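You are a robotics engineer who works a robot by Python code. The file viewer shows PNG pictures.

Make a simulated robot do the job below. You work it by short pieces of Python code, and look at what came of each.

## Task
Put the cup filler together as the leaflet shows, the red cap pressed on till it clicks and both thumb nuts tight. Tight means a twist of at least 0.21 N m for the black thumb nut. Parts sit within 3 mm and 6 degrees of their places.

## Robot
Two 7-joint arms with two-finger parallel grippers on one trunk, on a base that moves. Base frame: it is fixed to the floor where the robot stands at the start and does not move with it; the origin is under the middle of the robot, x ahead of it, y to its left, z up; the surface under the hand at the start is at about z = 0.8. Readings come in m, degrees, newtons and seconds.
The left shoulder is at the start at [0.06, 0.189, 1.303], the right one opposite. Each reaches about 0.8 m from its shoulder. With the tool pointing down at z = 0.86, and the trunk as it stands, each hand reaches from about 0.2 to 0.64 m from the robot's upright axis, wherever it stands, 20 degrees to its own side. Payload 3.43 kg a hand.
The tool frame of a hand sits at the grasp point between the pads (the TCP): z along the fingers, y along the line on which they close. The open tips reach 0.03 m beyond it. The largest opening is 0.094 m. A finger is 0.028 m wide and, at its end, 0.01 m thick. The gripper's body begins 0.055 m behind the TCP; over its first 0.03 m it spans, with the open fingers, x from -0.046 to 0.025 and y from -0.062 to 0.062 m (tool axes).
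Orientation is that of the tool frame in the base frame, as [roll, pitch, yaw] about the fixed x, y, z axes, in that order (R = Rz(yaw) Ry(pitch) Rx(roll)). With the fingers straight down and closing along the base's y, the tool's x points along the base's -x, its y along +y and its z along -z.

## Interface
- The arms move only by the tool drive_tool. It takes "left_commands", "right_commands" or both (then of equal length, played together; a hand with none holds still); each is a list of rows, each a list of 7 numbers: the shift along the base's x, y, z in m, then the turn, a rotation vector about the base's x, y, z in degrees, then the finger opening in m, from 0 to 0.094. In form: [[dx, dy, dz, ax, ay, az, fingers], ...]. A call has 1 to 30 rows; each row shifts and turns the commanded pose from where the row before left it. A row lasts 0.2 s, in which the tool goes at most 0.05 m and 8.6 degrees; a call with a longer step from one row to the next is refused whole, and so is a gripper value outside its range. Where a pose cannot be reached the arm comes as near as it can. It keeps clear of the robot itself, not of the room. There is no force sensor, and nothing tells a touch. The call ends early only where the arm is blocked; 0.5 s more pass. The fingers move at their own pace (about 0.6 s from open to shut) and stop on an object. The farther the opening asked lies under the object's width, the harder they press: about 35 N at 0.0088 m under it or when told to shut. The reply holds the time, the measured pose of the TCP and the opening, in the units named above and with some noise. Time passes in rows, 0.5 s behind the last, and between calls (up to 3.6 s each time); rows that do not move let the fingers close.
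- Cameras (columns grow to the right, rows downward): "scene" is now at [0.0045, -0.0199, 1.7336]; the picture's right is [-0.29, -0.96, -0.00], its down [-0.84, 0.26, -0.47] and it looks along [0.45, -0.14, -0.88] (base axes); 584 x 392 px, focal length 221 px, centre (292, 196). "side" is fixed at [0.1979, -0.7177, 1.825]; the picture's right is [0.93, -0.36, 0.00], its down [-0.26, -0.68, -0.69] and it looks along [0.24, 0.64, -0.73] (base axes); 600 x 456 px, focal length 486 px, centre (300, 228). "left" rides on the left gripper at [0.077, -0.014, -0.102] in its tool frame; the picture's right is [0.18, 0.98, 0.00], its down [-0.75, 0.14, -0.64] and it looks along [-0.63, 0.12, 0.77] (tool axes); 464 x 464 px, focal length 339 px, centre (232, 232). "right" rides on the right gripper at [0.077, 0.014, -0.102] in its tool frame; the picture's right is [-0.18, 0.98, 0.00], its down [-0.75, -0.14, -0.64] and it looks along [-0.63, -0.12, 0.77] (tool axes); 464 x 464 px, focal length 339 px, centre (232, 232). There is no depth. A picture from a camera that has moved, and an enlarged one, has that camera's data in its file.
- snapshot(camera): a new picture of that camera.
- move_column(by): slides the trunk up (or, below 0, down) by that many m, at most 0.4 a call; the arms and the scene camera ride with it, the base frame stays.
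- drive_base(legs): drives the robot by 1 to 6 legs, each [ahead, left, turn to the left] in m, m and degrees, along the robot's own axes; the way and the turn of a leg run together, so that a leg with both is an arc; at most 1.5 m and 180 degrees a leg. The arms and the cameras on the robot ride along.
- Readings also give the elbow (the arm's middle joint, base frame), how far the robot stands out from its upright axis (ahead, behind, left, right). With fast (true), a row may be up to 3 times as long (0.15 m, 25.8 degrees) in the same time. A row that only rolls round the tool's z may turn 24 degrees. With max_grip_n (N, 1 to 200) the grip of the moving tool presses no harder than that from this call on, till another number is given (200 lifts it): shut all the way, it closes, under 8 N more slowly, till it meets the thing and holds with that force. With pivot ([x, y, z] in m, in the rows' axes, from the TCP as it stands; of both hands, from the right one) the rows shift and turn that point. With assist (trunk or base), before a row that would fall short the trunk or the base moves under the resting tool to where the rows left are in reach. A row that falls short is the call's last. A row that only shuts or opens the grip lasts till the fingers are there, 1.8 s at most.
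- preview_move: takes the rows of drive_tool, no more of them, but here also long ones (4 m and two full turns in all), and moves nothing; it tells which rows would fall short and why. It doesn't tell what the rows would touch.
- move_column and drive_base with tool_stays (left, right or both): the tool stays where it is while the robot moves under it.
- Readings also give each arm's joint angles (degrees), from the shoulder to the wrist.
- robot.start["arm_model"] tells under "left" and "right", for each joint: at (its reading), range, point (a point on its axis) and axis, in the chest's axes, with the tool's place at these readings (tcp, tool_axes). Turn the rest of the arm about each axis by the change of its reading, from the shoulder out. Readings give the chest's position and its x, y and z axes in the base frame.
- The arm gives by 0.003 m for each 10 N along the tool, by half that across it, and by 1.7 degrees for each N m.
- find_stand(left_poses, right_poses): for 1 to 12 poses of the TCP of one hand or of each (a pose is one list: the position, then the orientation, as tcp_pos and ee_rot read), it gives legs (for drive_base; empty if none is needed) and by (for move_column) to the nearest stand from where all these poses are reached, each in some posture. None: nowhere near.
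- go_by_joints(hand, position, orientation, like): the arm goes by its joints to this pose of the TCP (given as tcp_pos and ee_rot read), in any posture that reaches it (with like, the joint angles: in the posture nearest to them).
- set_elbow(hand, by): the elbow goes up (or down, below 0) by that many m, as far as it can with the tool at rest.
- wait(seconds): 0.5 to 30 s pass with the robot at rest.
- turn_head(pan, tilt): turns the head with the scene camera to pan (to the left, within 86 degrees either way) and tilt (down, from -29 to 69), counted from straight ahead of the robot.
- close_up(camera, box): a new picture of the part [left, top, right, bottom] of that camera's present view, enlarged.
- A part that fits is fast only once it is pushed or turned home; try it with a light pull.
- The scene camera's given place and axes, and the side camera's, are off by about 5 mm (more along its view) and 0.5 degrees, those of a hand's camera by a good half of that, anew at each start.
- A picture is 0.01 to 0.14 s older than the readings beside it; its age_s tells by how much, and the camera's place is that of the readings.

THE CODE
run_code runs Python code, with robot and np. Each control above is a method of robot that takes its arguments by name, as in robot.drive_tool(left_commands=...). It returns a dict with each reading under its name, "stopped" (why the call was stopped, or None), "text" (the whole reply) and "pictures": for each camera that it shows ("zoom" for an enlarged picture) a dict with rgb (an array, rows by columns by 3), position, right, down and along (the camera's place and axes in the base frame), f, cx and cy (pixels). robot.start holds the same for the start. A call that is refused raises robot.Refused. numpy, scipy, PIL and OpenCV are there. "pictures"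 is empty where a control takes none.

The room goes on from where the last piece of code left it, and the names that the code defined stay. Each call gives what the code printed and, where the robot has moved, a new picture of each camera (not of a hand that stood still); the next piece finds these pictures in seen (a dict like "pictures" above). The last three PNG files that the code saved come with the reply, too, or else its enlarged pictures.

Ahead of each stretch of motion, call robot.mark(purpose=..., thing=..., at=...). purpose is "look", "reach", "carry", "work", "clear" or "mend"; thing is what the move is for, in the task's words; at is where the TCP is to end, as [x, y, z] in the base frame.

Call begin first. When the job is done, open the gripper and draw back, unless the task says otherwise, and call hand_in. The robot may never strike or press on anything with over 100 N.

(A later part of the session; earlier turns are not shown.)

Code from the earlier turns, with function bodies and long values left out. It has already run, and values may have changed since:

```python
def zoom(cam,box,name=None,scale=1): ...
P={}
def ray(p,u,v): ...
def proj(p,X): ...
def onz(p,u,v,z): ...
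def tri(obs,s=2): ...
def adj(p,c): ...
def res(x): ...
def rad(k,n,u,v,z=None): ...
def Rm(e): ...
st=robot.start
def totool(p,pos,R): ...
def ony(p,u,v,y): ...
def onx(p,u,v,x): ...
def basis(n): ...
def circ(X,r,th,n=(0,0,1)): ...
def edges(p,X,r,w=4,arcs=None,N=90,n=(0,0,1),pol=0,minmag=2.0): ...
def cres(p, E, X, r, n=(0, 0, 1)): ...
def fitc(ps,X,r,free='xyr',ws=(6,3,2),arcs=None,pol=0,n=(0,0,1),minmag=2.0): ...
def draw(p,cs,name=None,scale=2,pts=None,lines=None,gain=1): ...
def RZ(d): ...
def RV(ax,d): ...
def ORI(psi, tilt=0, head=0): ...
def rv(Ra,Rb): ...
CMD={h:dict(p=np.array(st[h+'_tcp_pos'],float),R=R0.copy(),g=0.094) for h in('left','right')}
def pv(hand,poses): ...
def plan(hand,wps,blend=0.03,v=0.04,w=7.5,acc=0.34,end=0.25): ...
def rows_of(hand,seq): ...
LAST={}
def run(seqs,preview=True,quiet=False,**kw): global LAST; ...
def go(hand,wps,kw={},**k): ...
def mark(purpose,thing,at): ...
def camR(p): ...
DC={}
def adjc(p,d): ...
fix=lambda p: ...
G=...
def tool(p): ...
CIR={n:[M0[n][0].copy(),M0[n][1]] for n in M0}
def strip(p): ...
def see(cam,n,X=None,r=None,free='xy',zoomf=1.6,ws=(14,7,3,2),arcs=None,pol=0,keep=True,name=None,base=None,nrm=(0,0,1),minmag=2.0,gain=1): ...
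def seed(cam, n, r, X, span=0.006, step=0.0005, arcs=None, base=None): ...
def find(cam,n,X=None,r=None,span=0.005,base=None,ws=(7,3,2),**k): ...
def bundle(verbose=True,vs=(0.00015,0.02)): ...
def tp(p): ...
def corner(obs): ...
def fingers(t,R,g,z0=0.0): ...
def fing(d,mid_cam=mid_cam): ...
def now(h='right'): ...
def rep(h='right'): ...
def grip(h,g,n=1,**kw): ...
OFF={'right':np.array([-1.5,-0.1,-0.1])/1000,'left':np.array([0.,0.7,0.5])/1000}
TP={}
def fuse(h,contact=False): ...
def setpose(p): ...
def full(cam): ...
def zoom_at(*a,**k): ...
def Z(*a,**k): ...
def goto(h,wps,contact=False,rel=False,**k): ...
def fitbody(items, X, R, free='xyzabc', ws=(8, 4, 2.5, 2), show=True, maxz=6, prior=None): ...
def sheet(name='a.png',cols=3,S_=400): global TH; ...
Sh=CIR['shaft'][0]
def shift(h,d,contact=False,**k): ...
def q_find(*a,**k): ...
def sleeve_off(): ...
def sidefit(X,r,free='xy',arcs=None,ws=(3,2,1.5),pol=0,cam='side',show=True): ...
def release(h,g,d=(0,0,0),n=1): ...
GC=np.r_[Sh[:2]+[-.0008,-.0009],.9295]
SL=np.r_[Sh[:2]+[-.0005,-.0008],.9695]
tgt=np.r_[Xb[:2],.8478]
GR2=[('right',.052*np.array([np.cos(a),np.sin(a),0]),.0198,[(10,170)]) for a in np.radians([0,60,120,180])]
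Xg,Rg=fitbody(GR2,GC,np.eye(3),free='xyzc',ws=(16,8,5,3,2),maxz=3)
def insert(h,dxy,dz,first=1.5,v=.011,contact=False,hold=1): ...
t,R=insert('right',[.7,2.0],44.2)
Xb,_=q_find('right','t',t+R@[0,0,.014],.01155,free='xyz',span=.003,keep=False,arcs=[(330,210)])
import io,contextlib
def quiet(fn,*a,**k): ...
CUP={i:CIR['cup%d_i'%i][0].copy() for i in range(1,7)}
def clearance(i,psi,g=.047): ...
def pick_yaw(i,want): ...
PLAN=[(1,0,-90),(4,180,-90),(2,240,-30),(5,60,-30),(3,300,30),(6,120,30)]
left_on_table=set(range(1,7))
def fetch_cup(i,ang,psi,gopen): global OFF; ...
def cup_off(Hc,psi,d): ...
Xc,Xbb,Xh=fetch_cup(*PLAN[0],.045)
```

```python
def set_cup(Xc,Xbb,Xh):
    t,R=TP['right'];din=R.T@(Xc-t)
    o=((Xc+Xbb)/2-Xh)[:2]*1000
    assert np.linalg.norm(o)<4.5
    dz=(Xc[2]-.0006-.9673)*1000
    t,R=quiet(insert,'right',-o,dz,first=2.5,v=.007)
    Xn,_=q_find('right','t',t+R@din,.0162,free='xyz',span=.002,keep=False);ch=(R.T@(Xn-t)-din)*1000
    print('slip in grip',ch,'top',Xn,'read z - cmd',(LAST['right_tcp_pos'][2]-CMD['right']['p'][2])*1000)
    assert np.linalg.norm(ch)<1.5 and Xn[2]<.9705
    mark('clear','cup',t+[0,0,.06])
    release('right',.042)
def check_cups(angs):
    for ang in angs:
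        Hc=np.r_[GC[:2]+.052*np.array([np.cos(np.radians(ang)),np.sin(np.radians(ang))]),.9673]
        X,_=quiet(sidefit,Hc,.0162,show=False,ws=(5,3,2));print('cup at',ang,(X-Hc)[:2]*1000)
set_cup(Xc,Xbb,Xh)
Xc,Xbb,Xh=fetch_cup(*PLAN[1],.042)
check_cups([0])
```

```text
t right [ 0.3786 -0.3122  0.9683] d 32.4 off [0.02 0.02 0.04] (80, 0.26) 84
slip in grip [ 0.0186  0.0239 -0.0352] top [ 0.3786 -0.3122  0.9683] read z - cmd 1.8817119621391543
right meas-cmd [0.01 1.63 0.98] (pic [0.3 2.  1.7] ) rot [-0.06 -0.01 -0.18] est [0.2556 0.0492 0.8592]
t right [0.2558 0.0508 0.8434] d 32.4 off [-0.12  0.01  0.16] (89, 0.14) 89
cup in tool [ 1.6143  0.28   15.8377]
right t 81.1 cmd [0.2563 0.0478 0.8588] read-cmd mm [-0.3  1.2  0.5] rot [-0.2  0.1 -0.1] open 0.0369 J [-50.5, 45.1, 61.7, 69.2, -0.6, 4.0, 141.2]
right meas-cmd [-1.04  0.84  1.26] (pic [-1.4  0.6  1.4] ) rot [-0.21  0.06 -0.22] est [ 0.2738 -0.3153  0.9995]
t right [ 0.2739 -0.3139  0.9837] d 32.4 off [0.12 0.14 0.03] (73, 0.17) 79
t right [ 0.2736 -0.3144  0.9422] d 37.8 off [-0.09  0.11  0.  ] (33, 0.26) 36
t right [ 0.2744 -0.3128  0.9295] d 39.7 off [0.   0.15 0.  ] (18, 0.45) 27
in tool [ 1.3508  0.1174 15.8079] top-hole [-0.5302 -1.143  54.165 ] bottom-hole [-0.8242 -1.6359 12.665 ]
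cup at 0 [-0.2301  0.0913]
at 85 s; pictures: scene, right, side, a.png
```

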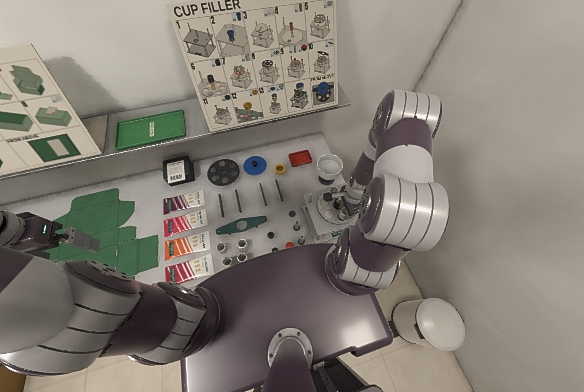

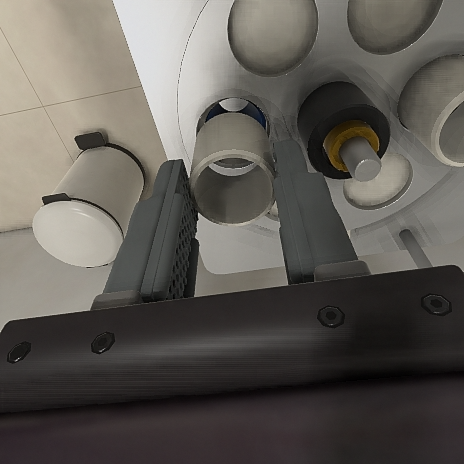

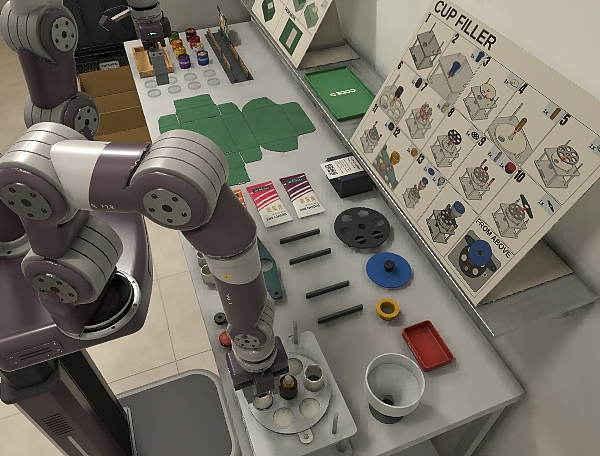

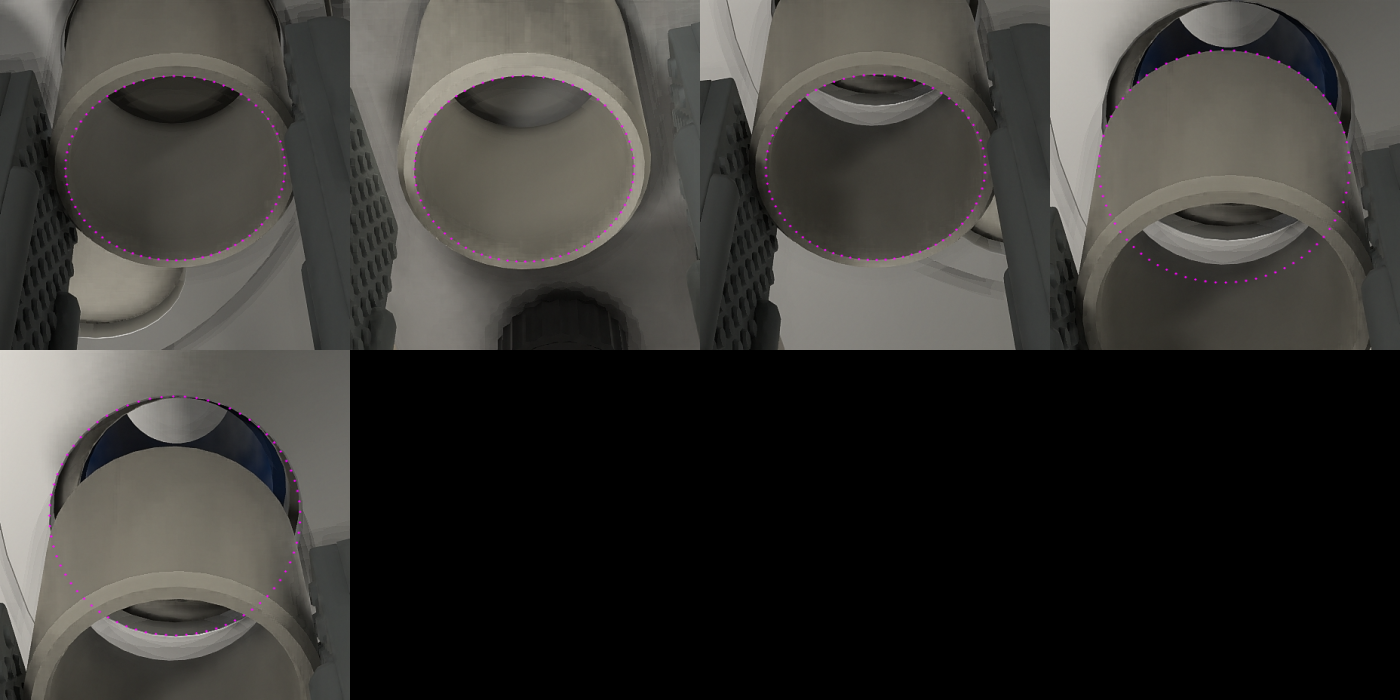

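```python
set_cup(Xc,Xbb,Xh+[.0004,.0003,0]);TH=[]
Xc,Xbb,Xh=fetch_cup(*PLAN[2],.042)
check_cups([0,180])
```

```text
t right [ 0.2749 -0.3121  0.9679] d 32.4 off [ 0.01 -0.01 -0.01] (76, 0.18) 85
slip in grip [-0.0099  0.0078  0.0103] top [ 0.2749 -0.3121  0.9679] read z - cmd 0.36499984994708967
right meas-cmd [-0.82  0.96  0.73] (pic [-0.7  0.3  0.6] ) rot [ 0.11 -0.06 -0.19] est [0.3122 0.099  0.8591]
t right [0.3114 0.0997 0.8436] d 32.4 off [-0.35  0.31  0.49] (76, 0.14) 81
cup in tool [ 1.0085  0.2381 15.5116]
right t 92.5 cmd [0.3133 0.0979 0.8588] read-cmd mm [-1.   1.1  0.7] rot [-0.04  0.14 -0.1 ] open 0.0368 J [-48.6, 54.7, 51.4, 57.8, 0.5, 16.1, 78.2]
right meas-cmd [-1.    0.24  1.17] (pic [-0.9 -0.1  0.4] ) rot [ 0.05  0.11 -0.15] est [ 0.3007 -0.3594  0.9994]
t right [ 0.2996 -0.3587  0.9846] d 32.4 off [-0.18  0.24  0.71] (80, 0.16) 86
t right [ 0.3    -0.3591  0.9431] d 37.8 off [0.17 0.21 0.  ] (33, 0.29) 36
t right [ 0.2996 -0.3578  0.9295] d 39.7 off [-0.    0.15  0.  ] (22, 0.39) 28
in tool [ 1.2821  0.1175 14.8035] top-hole [-0.0132 -0.8647 55.1366] bottom-hole [ 0.3595 -1.2564 13.6366]
cup at 0 [-0.1827  0.0884]
cup at 180 [-0.1485 -0.3884]
at 97 s; pictures: scene, right, side, a.png
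```

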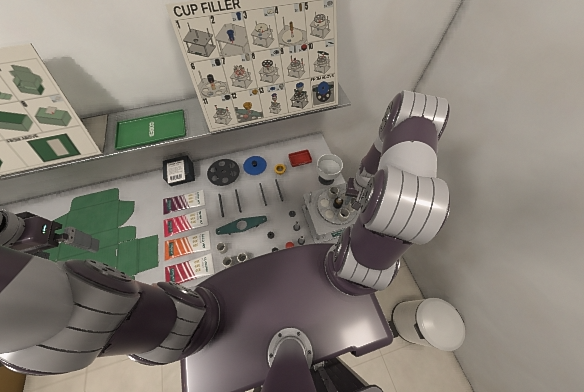

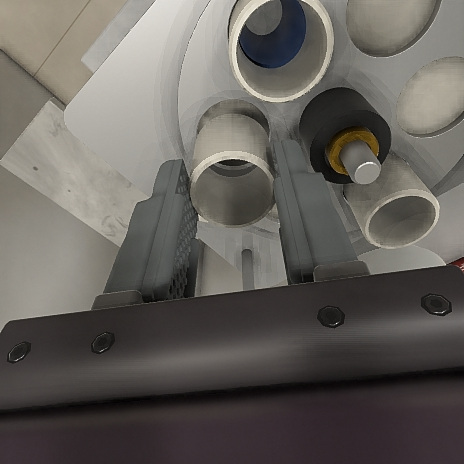

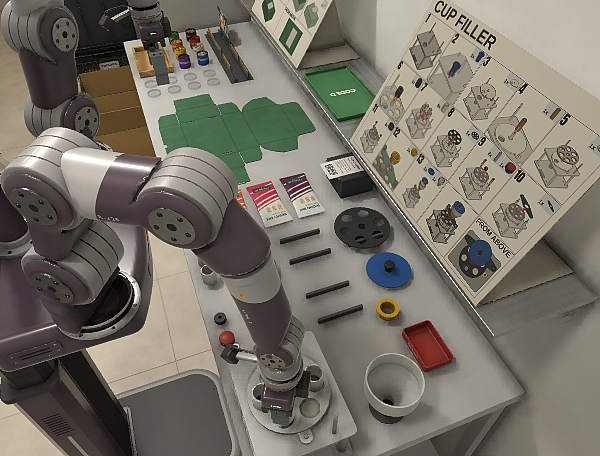

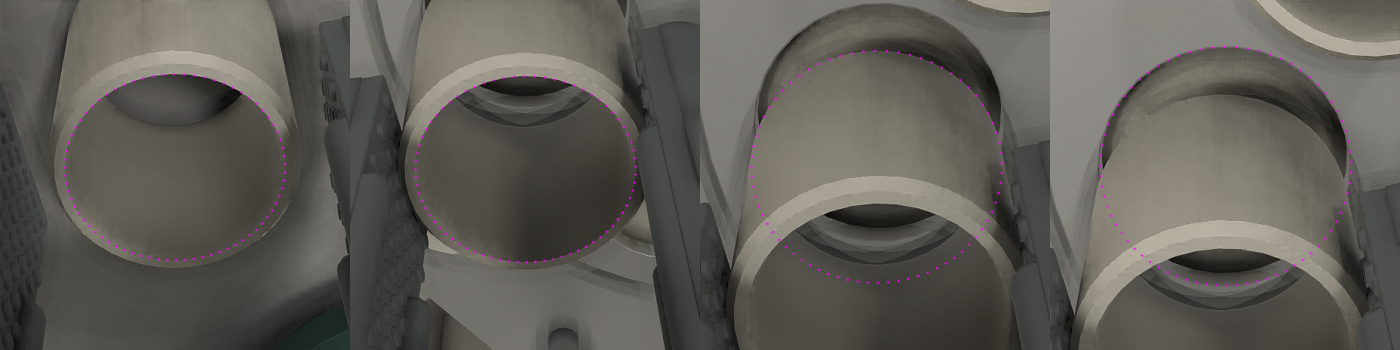

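```python
set_cup(Xc,Xbb,Xh);TH=[]
Xc,Xbb,Xh=fetch_cup(*PLAN[3],.042)
check_cups([180,240])
for p in(30,15,0,-15,-30): print(p,pv('right',[([.305,-.16,1.045],ORI(30)),(np.r_[CUP[6][:2],.95],ORI(p)),(CUP[6]+[0,0,.016],ORI(p)),(CUP[6]+[0,0,.116],ORI(p)),([.305,-.19,1.066],ORI(30))]))
```

```text
t right [ 0.2996 -0.3575  0.9679] d 32.4 off [-0.04  0.02  0.08] (78, 0.15) 85
slip in grip [ 0.0465 -0.007  -0.0821] top [ 0.2996 -0.3575  0.9679] read z - cmd 0.6366348827425705
right meas-cmd [-1.91  1.99  1.77] (pic [-3.   1.3  2.5] ) rot [0.03 0.01 0.02] est [0.2559 0.1094 0.8596]
t right [0.2565 0.1099 0.843 ] d 32.4 off [ 0.2  -0.32 -0.56] (79, 0.14) 82
cup in tool [-0.1526  0.756  16.5625]
right t 104.3 cmd [0.2575 0.1079 0.8588] read-cmd mm [-0.7  2.8  0.5] rot [-0.01  0.14  0.1 ] open 0.0366 J [-56.6, 50.9, 56.3, 60.5, 0.4, 12.3, 96.1]
right meas-cmd [-0.54  0.83  2.21] (pic [-0.5 -0.1  2.8] ) rot [-0.14  0.15 -0.04] est [ 0.3519 -0.2685  0.9999]
t right [ 0.3519 -0.2685  0.984 ] d 32.4 off [-0.46  0.16  0.63] (77, 0.22) 82
t right [ 0.3522 -0.2689  0.9425] d 37.8 off [0.07 0.13 0.  ] (30, 0.25) 34
t right [ 0.352  -0.2688  0.9295] d 39.7 off [0.03 0.28 0.  ] (20, 0.39) 26
in tool [-0.0209  0.104  15.9302] top-hole [-0.1327  0.3589 54.4742] bottom-hole [ 0.1404 -0.108  12.9742]
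cup at 180 [-0.1084 -0.4317]
cup at 240 [-0.0223  0.4957]
30 every row is in reach
15 every row is in reach
0 every row is in reach
-15 every row is in reach
-30 every row is in reach
at 108 s; pictures: scene, right, side, a.png
```

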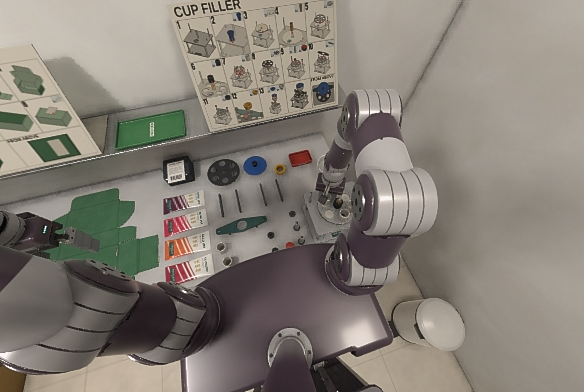

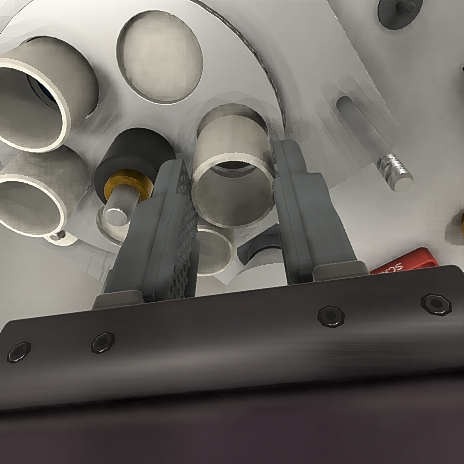

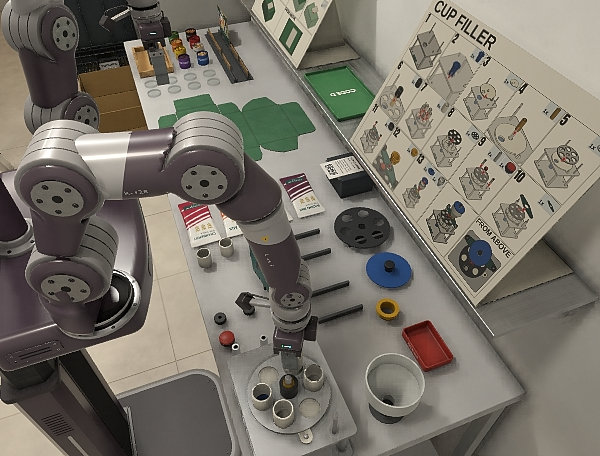

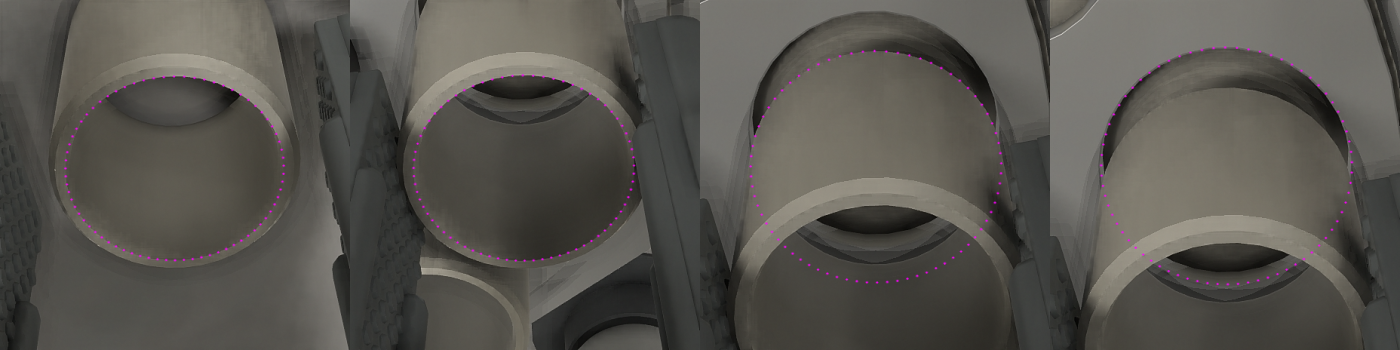

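```python
set_cup(Xc+[0,0,.0005],Xbb,Xh) if False else None
def set_cup(Xc,Xbb,Xh,extra=0.5):
    t,R=TP['right'];din=R.T@(Xc-t)
    o=((Xc+Xbb)/2-Xh)[:2]*1000
    assert np.linalg.norm(o)<4.5
    dz=(Xc[2]-.0006-.9673)*1000+extra
    t,R=quiet(insert,'right',-o,dz,first=2.5,v=.007)
    Xn,_=q_find('right','t',t+R@din,.0162,free='xyz',span=.002,keep=False);ch=(R.T@(Xn-t)-din)*1000
    print('slip in grip',ch,'top',Xn,'read z - cmd',(LAST['right_tcp_pos'][2]-CMD['right']['p'][2])*1000)
    assert np.linalg.norm(ch)<1.5 and Xn[2]<.9705
    mark('clear','cup',t+[0,0,.06])
    release('right',.042)
set_cup(Xc,Xbb,Xh);TH=[]
Xc,Xbb,Xh=fetch_cup(*PLAN[4],.042)
check_cups([180,240])
```

```text
t right [ 0.3519 -0.2683  0.9678] d 32.4 off [-0.05  0.01  0.07] (84, 0.14) 86
slip in grip [ 0.0494 -0.0165 -0.0702] top [ 0.3519 -0.2683  0.9678] read z - cmd 1.4742028667742435
right meas-cmd [0.06 1.42 0.85] (pic [0.2 1.4 0.1] ) rot [-0.14  0.2  -0.15] est [0.3245 0.1849 0.8592]
t right [0.323  0.1838 0.8446] d 32.4 off [-0.71 -0.26  1.43] (71, 0.13) 77
cup in tool [ 1.837  -0.1635 14.5709]
right t 115.5 cmd [0.3252 0.1836 0.8588] read-cmd mm [-0.2  1.6  1.8] rot [-0.17 -0.1  -0.2 ] open 0.0372 J [-54.7, 69.6, 36.0, 44.6, -0.3, 29.8, 25.2]
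right meas-cmd [-1.42  0.97 -0.24] (pic [-2.5  1.1 -0.5] ) rot [ 0.01 -0.04 -0.11] est [ 0.3532 -0.3577  0.9988]
t right [ 0.3518 -0.3583  0.9844] d 32.4 off [-0.17 -0.12  0.2 ] (81, 0.14) 85
t right [ 0.3526 -0.358   0.9429] d 37.8 off [0.12 0.11 0.  ] (34, 0.17) 35
t right [ 0.3517 -0.359   0.9295] d 39.7 off [ 0.12 -0.19  0.  ] (26, 0.23) 29
in tool [ 1.4969  0.1292 14.3668] top-hole [ 0.1047  0.645  54.9354] bottom-hole [ 0.8296  0.9535 13.4354]
cup at 180 [-0.1821 -0.4153]
cup at 240 [-0.0605  0.4825]
at 120 s; pictures: scene, right, side, a.png
```

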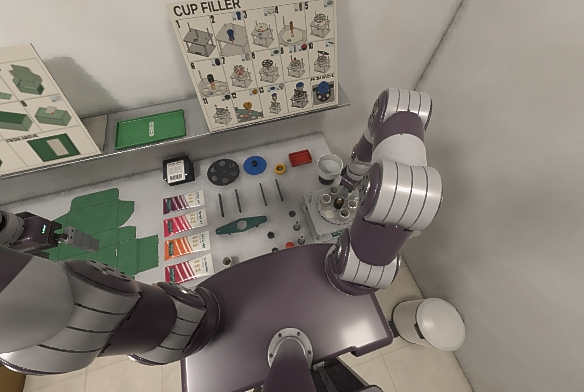

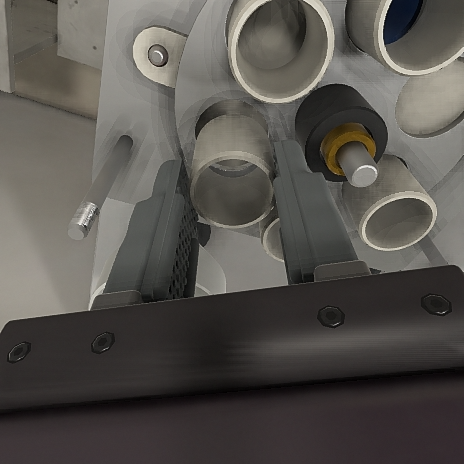

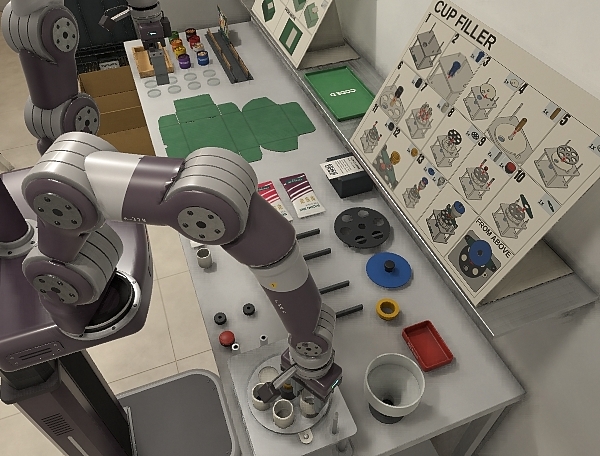

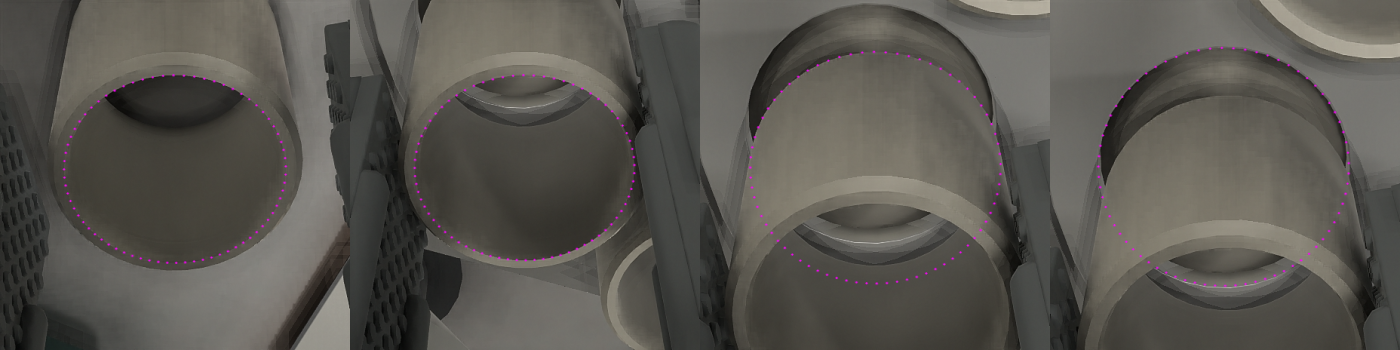

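```python
set_cup(Xc,Xbb,Xh);TH=[]
_py=pick_yaw
pick_yaw=lambda i,want:0
Xc,Xbb,Xh=fetch_cup(*PLAN[5],.042)
check_cups([240,300])
```

```text
t right [ 0.3515 -0.359   0.9678] d 32.4 off [ 0.03  0.01 -0.03] (83, 0.14) 86
slip in grip [-0.0341 -0.0094  0.0276] top [ 0.3515 -0.359   0.9678] read z - cmd 1.2354409823930323
right meas-cmd [-2.51  0.76 -0.12] (pic [-2.8  1.  -0.2] ) rot [-0.25 -0.16  0.2 ] est [0.2574 0.1692 0.8587]
t right [0.2582 0.1697 0.8436] d 32.4 off [-0.39  0.12  0.93] (68, 0.21) 70
cup in tool [-0.815   0.5122 15.072 ]
right t 128.5 cmd [0.2592 0.1682 0.8588] read-cmd mm [-2.5  0.7  0.4] rot [-0.  -0.3 -0.1] open 0.0372 J [-61.3, 58.5, 48.8, 51.6, -0.4, 20.8, 61.9]
right meas-cmd [-2.8   0.75  0.79] (pic [-2.8  0.4 -0. ] ) rot [-0.08  0.02  0.08] est [ 0.2983 -0.2691  0.9993]
t right [ 0.2988 -0.2686  0.9837] d 32.4 off [ 0.24  0.05 -0.53] (85, 0.28) 88
t right [ 0.2992 -0.2687  0.9422] d 37.8 off [-0.18  0.09  0.  ] (28, 0.34) 35
t right [ 0.3001 -0.2684  0.9295] d 39.7 off [ 0.08 -0.11  0.  ] (30, 0.18) 30
in tool [-0.7058  0.1263 15.6044] top-hole [-1.2698 -0.1769 54.1604] bottom-hole [-0.8497 -0.2885 12.6604]
cup at 240 [-0.1085  0.4933]
cup at 300 [0.359  0.6549]
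at 133 s; pictures: scene, right, side, a.png
```

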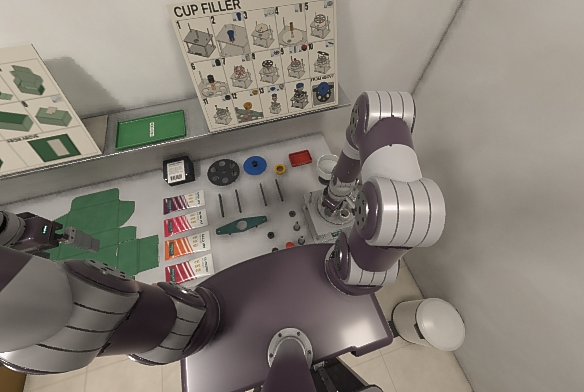

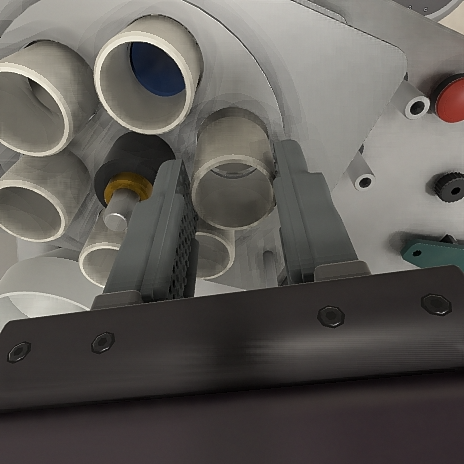

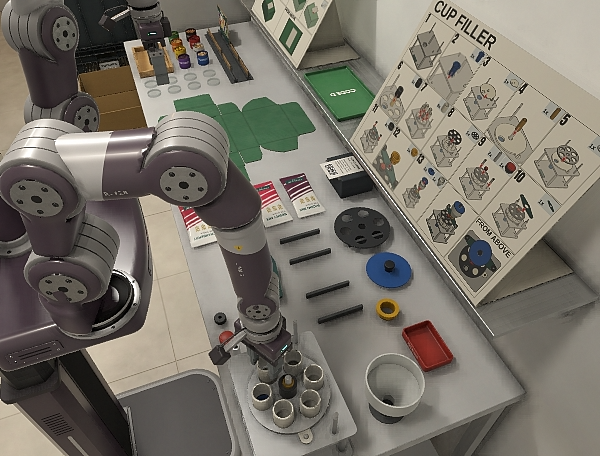

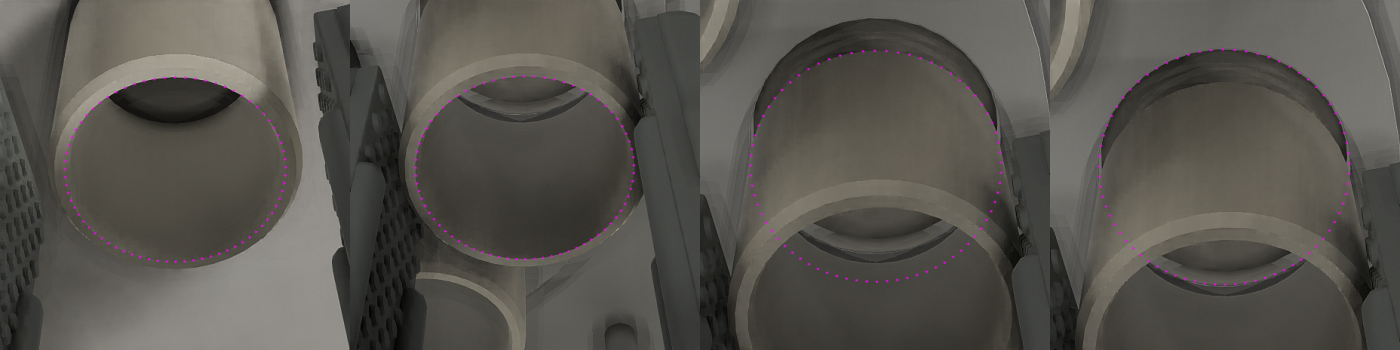

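```python
set_cup(Xc,Xbb,Xh);TH=[]
Z('side',[440,280,540,356],'ss','a.png',1.5);Z('scene',[290,75,387,140],'hs','b.png',1.5)
Z('scene',[185,135,282,200],'hb','c.png',1.5)
```

```text
t right [ 0.2998 -0.2683  0.968 ] d 32.4 off [-0.06 -0.03  0.08] (86, 0.17) 88
slip in grip [ 0.0658  0.0007 -0.077 ] top [ 0.2998 -0.2683  0.968 ] read z - cmd 1.7603669458774451
at 135 s; pictures: scene, right, side, a.png, b.png, c.png
```

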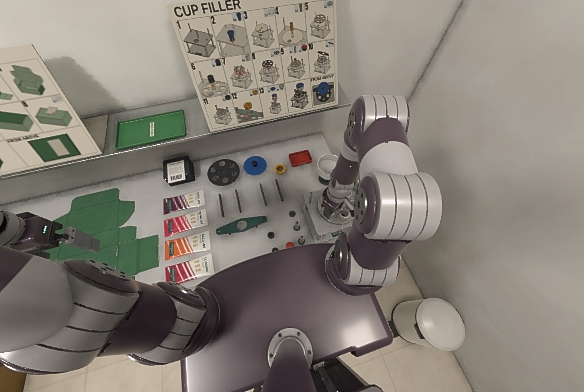

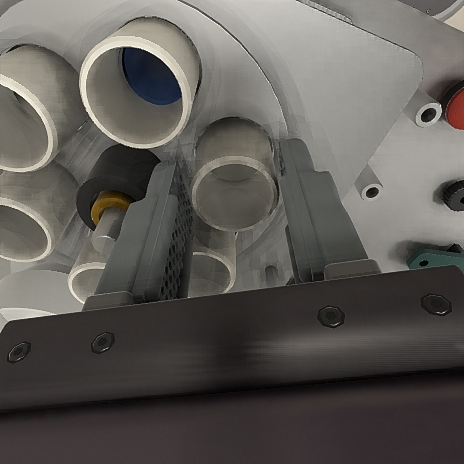

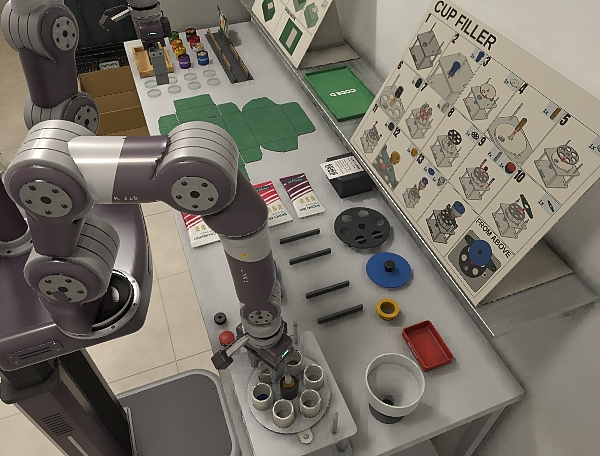

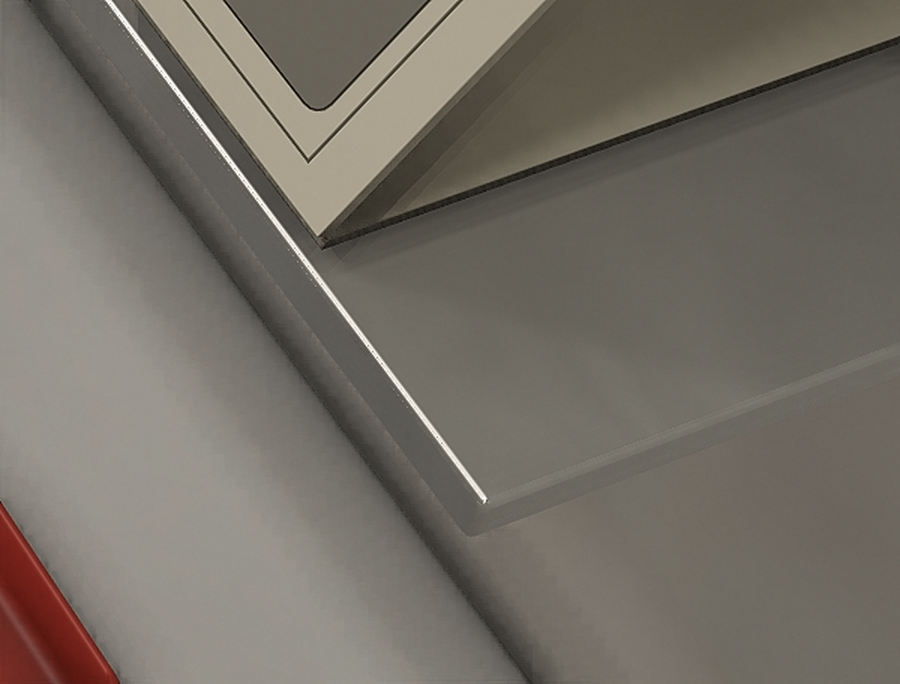

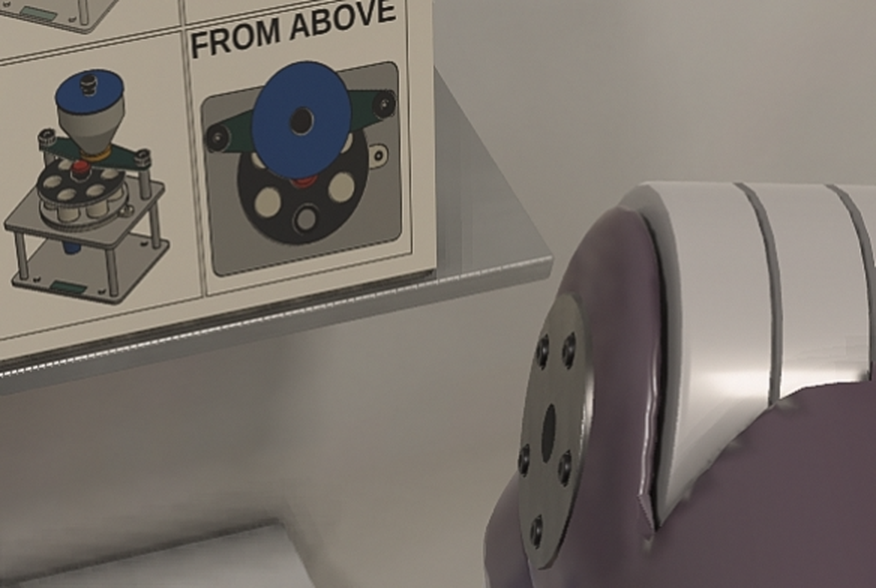

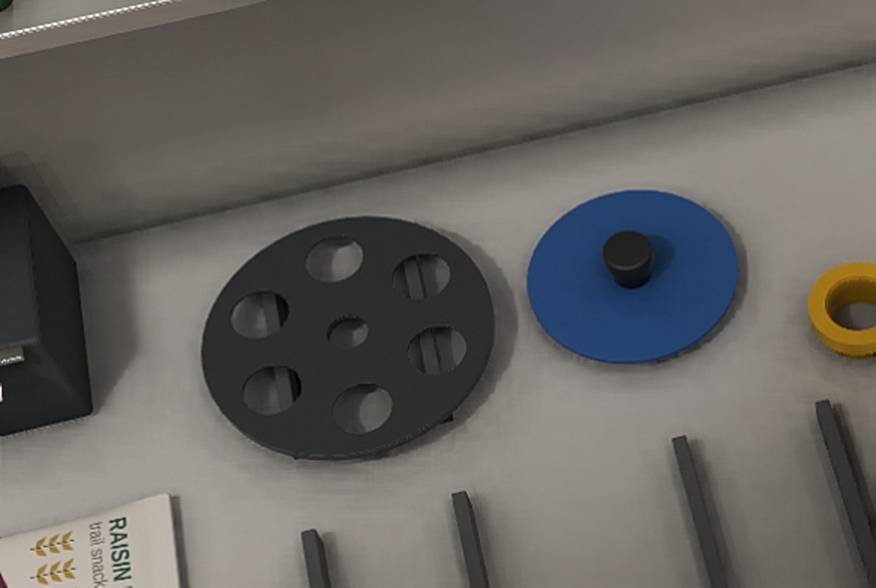

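```python
P['ss']=fix(P['ss']);P['hs']=fix(P['hs'])
print('top corner',tri([('ss',486,501),('hs',551,259)],1.5),'bottom',tri([('ss',468,535),('hs',552,276)],1.5))
BH=[.052*np.array([np.cos(a),np.sin(a),0]) for a in np.radians(range(0,360,60))]
Xk,Rk=fitbody([('side',h,.016) for h in BH]+[('side',[0,0,0],.0795,[(340,150)])],CIR['black_ci'][0],np.eye(3),free='xyc',ws=(4,3,2),show=False)
print(CIR['black_ci']);sidefit(Xk+BH[3],.016,free='xyr');sidefit(Xk+BH[2],.016,free='xyr');sidefit(Xk,.0795,free='r',arcs=[(340,150)]);sidefit(Xk-[0,0,.007],.0795,free='z',arcs=[(215,255)]);TH=[]
AM=st['arm_model']
def FK(h,J,chest=(0.0013,0.0005,1.302)):
    m=AM[h];pts=[np.array(p) for p in m['point']]+[np.array(m['tcp'])];ax=[np.array(a) for a in m['axis']];R=np.array(m['tool_axes']).T
    for i in range(7):
        Q_=RV(ax[i],J[i]-m['at'][i]);R=Q_@R
        for j in range(i+1,8): pts[j]=pts[i]+Q_@(pts[j]-pts[i])
        for j in range(i+1,7): ax[j]=Q_@ax[j]
    return np.array(pts)+chest,R
print(FK('right',LAST['right_joint angles'])[0],LAST['right_tcp_pos'])
for tl in(15,18,22):
  for psi in(-90,90,0):
    if psi==0: continue
    Rg_=ORI(psi,tl,0);tip=np.array([Xk[0]-.07,Xk[1],.815]);tcp=tip-Rg_[:,2]*.03
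    print(tl,psi,'wrist',tcp-Rg_[:,2]*.205,pv('left',[([.40,.2,1.05],Rg_),(tcp-Rg_[:,2]*.05,Rg_),(tcp,Rg_),(tcp+[0,0,.02],Rg_),([.42,.1,.92],Rg_)]))
```

```text
top corner (array([ 0.6229, -0.4462,  1.1587]), [0.2, 0.2]) bottom (array([ 0.6207, -0.4477,  1.1513]), [0.1, 0.1])
pose [0.7058 0.1215 0.8228] rot [ 0.    0.   -0.07] change [ 0.01 -0.49  0.    0.    0.   -0.07] [(109, 120), (54, 102), (63, 101), (99, 114), (112, 119), (99, 120), (57, 57)]
[array([0.7058, 0.122 , 0.8228]), np.float64(0.011065033458477294)]
side [0.6539 0.1213 0.8228] 31.92 (74, 0.2)
side [0.6798 0.1659 0.8228] 31.71 (65, 0.43)
side [0.7058 0.1215 0.8228] 159.29 (43, 0.1)
side [0.7058 0.1215 0.8171] 159.0 (9, 0.11)
[[ 0.0603 -0.1879  1.2025]
 [ 0.0603 -0.1878  1.3025]
 [ 0.0928 -0.1987  1.4576]
 [ 0.2467 -0.2506  1.4548]
 [ 0.2861 -0.2638  1.3714]
 [ 0.3002 -0.2686  1.188 ]
 [ 0.3    -0.2687  1.118 ]
 [ 0.2995 -0.2688  0.983 ]] [0.2999, -0.27, 0.9828]
15 -90 wrist [0.575  0.1215 1.042 ] left hand would fall short: row 2, 3, 4, 5 (row 2: the arm can't take that pose from this posture; short by 0.133 m and 0.0 degrees; another posture of the arm reaches the last pose; with assist the robot looks for a place from which the rows are in reach)
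15 90 wrist [0.575  0.1215 1.042 ] left hand would fall short: row 2, 3, 4, 5 (row 2: the arm can't take that pose from this posture; short by 0.126 m and 0.0 degrees; another posture of the arm reaches the last pose; with assist the robot looks for a place from which the rows are in reach)
18 -90 wrist [0.5632 0.1215 1.0385] left hand would fall short: row 2, 3, 4, 5 (row 2: joint 7 at its end (1 is at the shoulder); short by 0.07 m and 1.0 degrees; another posture of the arm reaches the last pose; with assist the robot looks for a place from which the rows are in reach)
18 90 wrist [0.5632 0.1215 1.0385] left hand would fall short: row 2, 3, 4 (row 2: joint 5 at its end (1 is at the shoulder); short by 0.019 m and 0.0 degrees; another posture of the arm reaches the last pose; with assist the robot looks for a place from which the rows are in reach)
22 -90 wrist [0.5478 0.1215 1.0329] left hand would fall short: row 2, 3, 4 (row 2: joint 7 at its end (1 is at the shoulder); short by 0.021 m and 0.0 degrees; another posture of the arm reaches the last pose; with assist the robot looks for a place from which the rows are in reach)
22 90 wrist [0.5478 0.1215 1.0329] every row is in reach
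at 135 s; pictures: scene, side, 729_zoom.png, 731_zoom.png, 733_zoom.png
```

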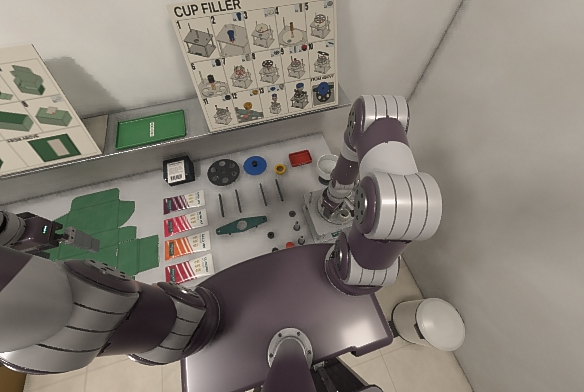

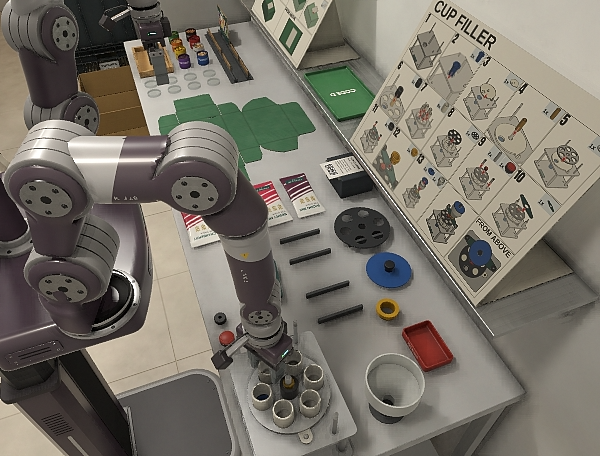

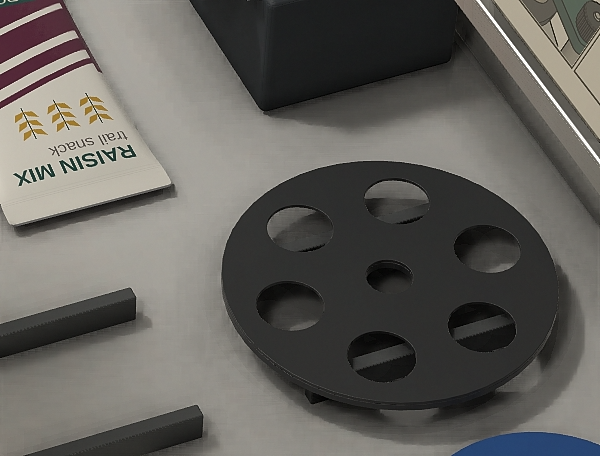

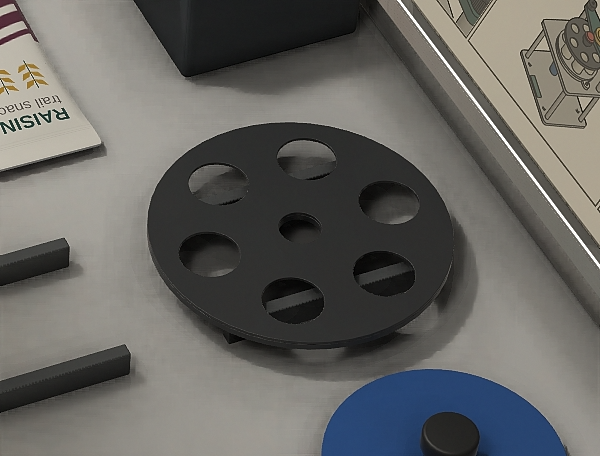

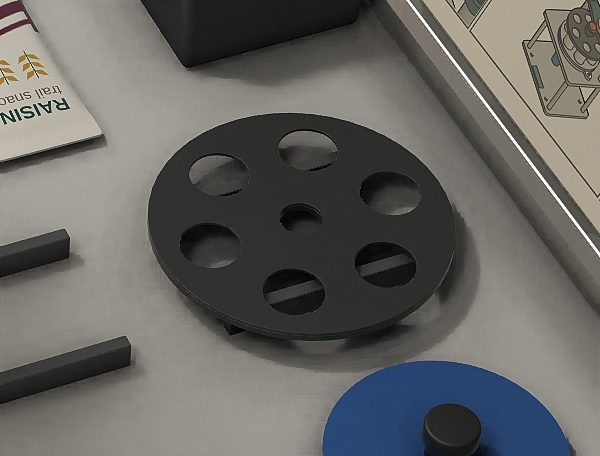

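```python
TL=17
Rk_g=ORI(-90,TL,0)
def black_grip(X):
    ci=X+[-.052-.0082,0,0];co=X+[-.0796,0,-.006];return (ci+co)/2-Rk_g[:,2]*.023
gk=black_grip(Xk);print(gk)
hovk=gk-Rk_g[:,2]*.032
seqL=plan('left',[([.44,.26,1.08],ORI(-55),.04),(gk-Rk_g[:,2]*.11,Rk_g,.027),(hovk,)],blend=[.08,.04])
seqR=plan('right',[(np.r_[CMD['right']['p'][:2],1.06],),([.17,-.49,1.12],)],blend=[.03])
print(len(seqL),len(seqR))
print(robot.preview_move(left_commands=rows_of('left',seqL))['text'],robot.preview_move(right_commands=rows_of('right',seqR))['text'])
P['lfL']=Z('left',[20,90,200,270],'lfL','a.png');P['lfR']=Z('left',[284,130,464,310],'lfR','b.png')
S=fix(full('scene'));print('wall foot',onz(S,470,385,0),onz(S,440,300,0),onz(S,400,180,0))
```

```text
[0.6292 0.1215 0.8418]
18 11
every row is in reach every row is in reach
wall foot [-0.6726 -0.9571  0.    ] [-0.2115 -1.0608  0.    ] [ 0.7705 -1.3038  0.    ]
at 135 s; pictures: scene, side, a.png, b.png
```

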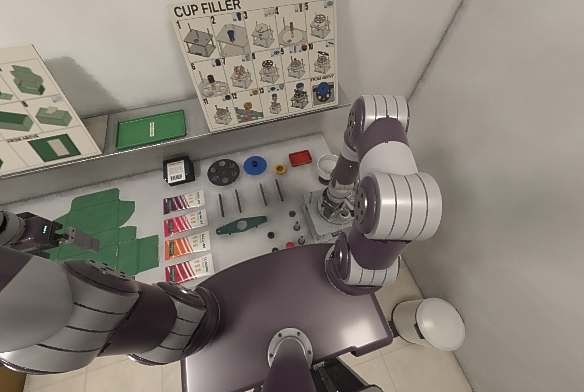

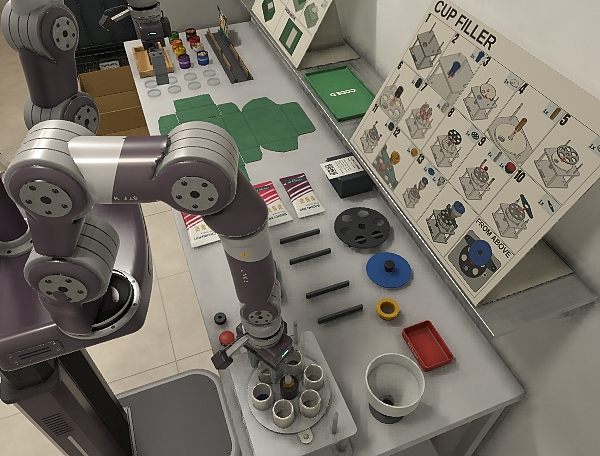

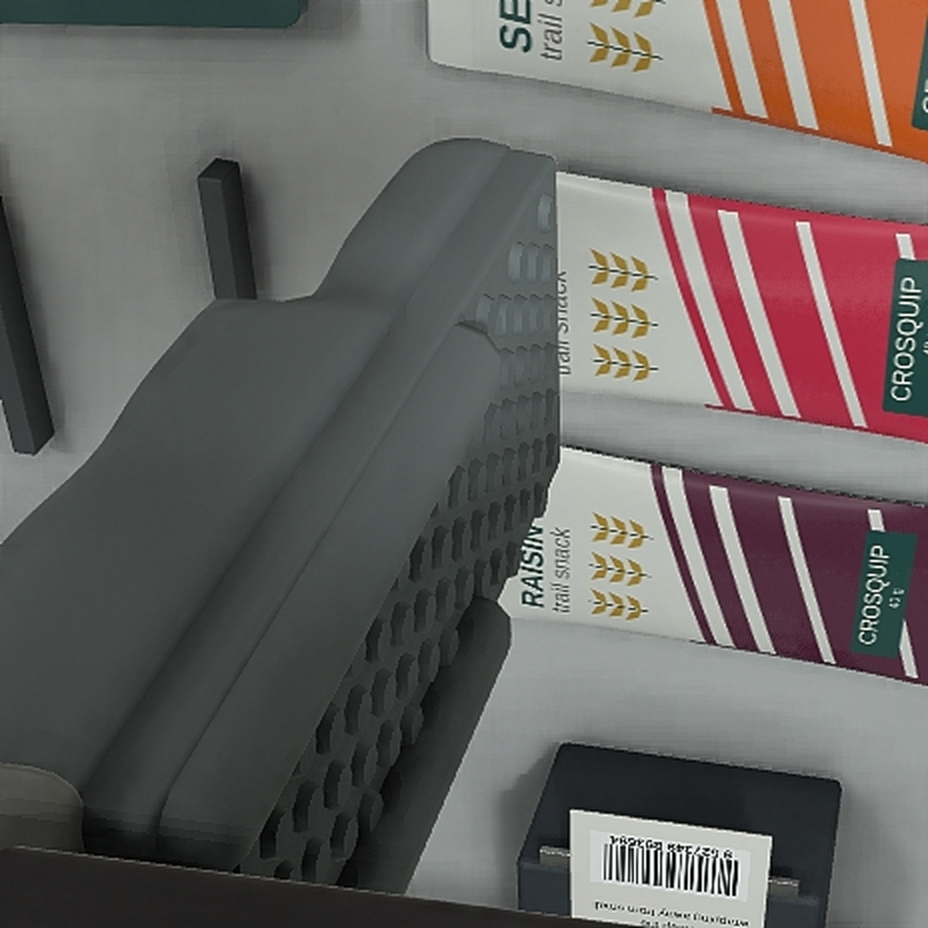

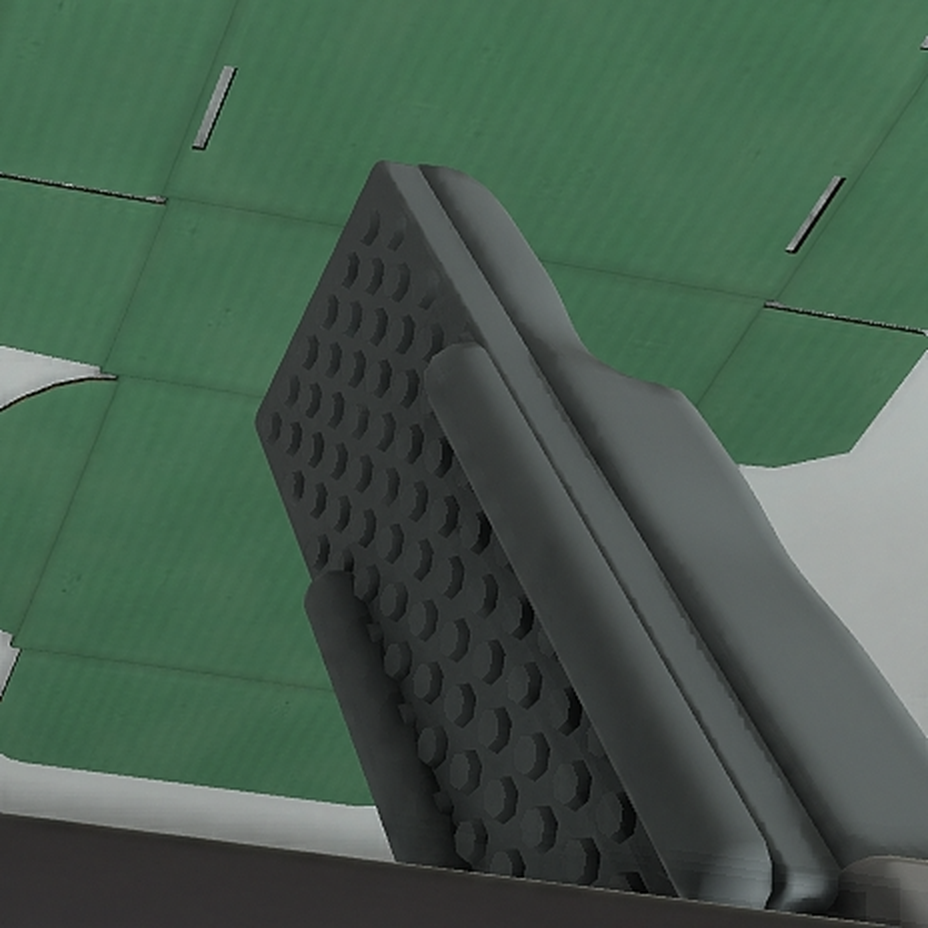

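```python
qL=tp(P['rfL']);qR=tp(P['rfR'])
nL=onx(qL,552,139,.0136)/1000;nR=onx(qR,288,163,.0136)/1000;print(nL,nR)
hy=(nR[1]-nL[1])/2;hz=(nL[2]+nR[2])/2
def lfing(d):
    g,Rg=G['left'];r=[]
    for k,(u,v),X in(('lfL',(556,157),[.0136,-hy,hz]),('lfR',(383,161),[.0136,hy,hz])):
        p=dict(P[k]);p['position']=g;p['right'],p['down'],p['along']=Rg.T
        r+=list((proj(adjc(p,d),np.array(X))[0]-np.array([u,v])/2)/1.5)
    return np.array(r)
print(lfing(DC['left']))
EXTRA=[('right',fing),('left',lfing)]
old={n:CIR[n][0].copy() for n in('shaft','black_ci')}
bundle(False,vs=(.0006,.1));print(lfing(DC['left']),{n:(CIR[n][0]-old[n])*1000 for n in old})
mark('reach','black disc',gk)
run({'left':seqL,'right':seqR});fuse('right');t,R=fuse('left')
print(FK('left',LAST['left_joint angles'])[0])
```

```text
[ 0.0136 -0.0488  0.0301] [0.0136 0.0484 0.0299]
[ 1.7468 11.0683 -1.9396  9.0492]
scene [ 2.1  -3.57 -4.65] [ 0.264  0.04  -0.032] sd [1.09 0.95 1.05]
side [-0.47 -2.5   4.85] [0.218 0.009 0.336] sd [1.21 0.98 1.26]
left [-3.18  2.37  2.45] [-0.327 -0.302 -0.059] sd [0.37 0.32 0.43]
right [-0.75  1.1  -0.6 ] [0.215 0.072 0.297] sd [0.27 0.4  0.4 ]
[ 0.2506  0.8048 -0.2884 -0.153 ] {'shaft': array([0.3054, 0.3592, 0.2709]), 'black_ci': array([ 0.4857, -0.2112,  0.1895])}
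left t 140.3 cmd [0.6198 0.1215 0.8724] read-cmd mm [-0.6  1.   1.4] rot [-0.   0.2  0.2] open 0.0276 J [-7.6, 89.2, 1.1, 54.1, -6.8, 19.1, -76.1]
right t 140.3 cmd [ 0.17 -0.49  1.12] read-cmd mm [-0.6  2.3  0.9] rot [0.02 0.36 0.1 ] open 0.0417 J [70.0, 2.0, 46.7, 100.3, -0.4, 31.0, -99.9]
right meas-cmd [-0.29  2.92  0.61] (pic [0.  3.5 0.3] ) rot [0.04 0.26 0.09] est [ 0.1688 -0.4883  1.1207]
left meas-cmd [-0.31  0.69  0.44] (pic [ 0.   0.4 -0.5] ) rot [-0.06  0.17  0.22] est [0.6197 0.1222 0.8729]
[[0.0603 0.1898 1.2024]
 [0.0603 0.1898 1.3024]
 [0.2176 0.1689 1.3048]
 [0.3749 0.1478 1.2694]
 [0.4528 0.1374 1.2193]
 [0.559  0.1232 1.0698]
 [0.5793 0.1233 1.0028]
 [0.6183 0.1233 0.8736]]
at 140 s; pictures: scene, right, left, side
```

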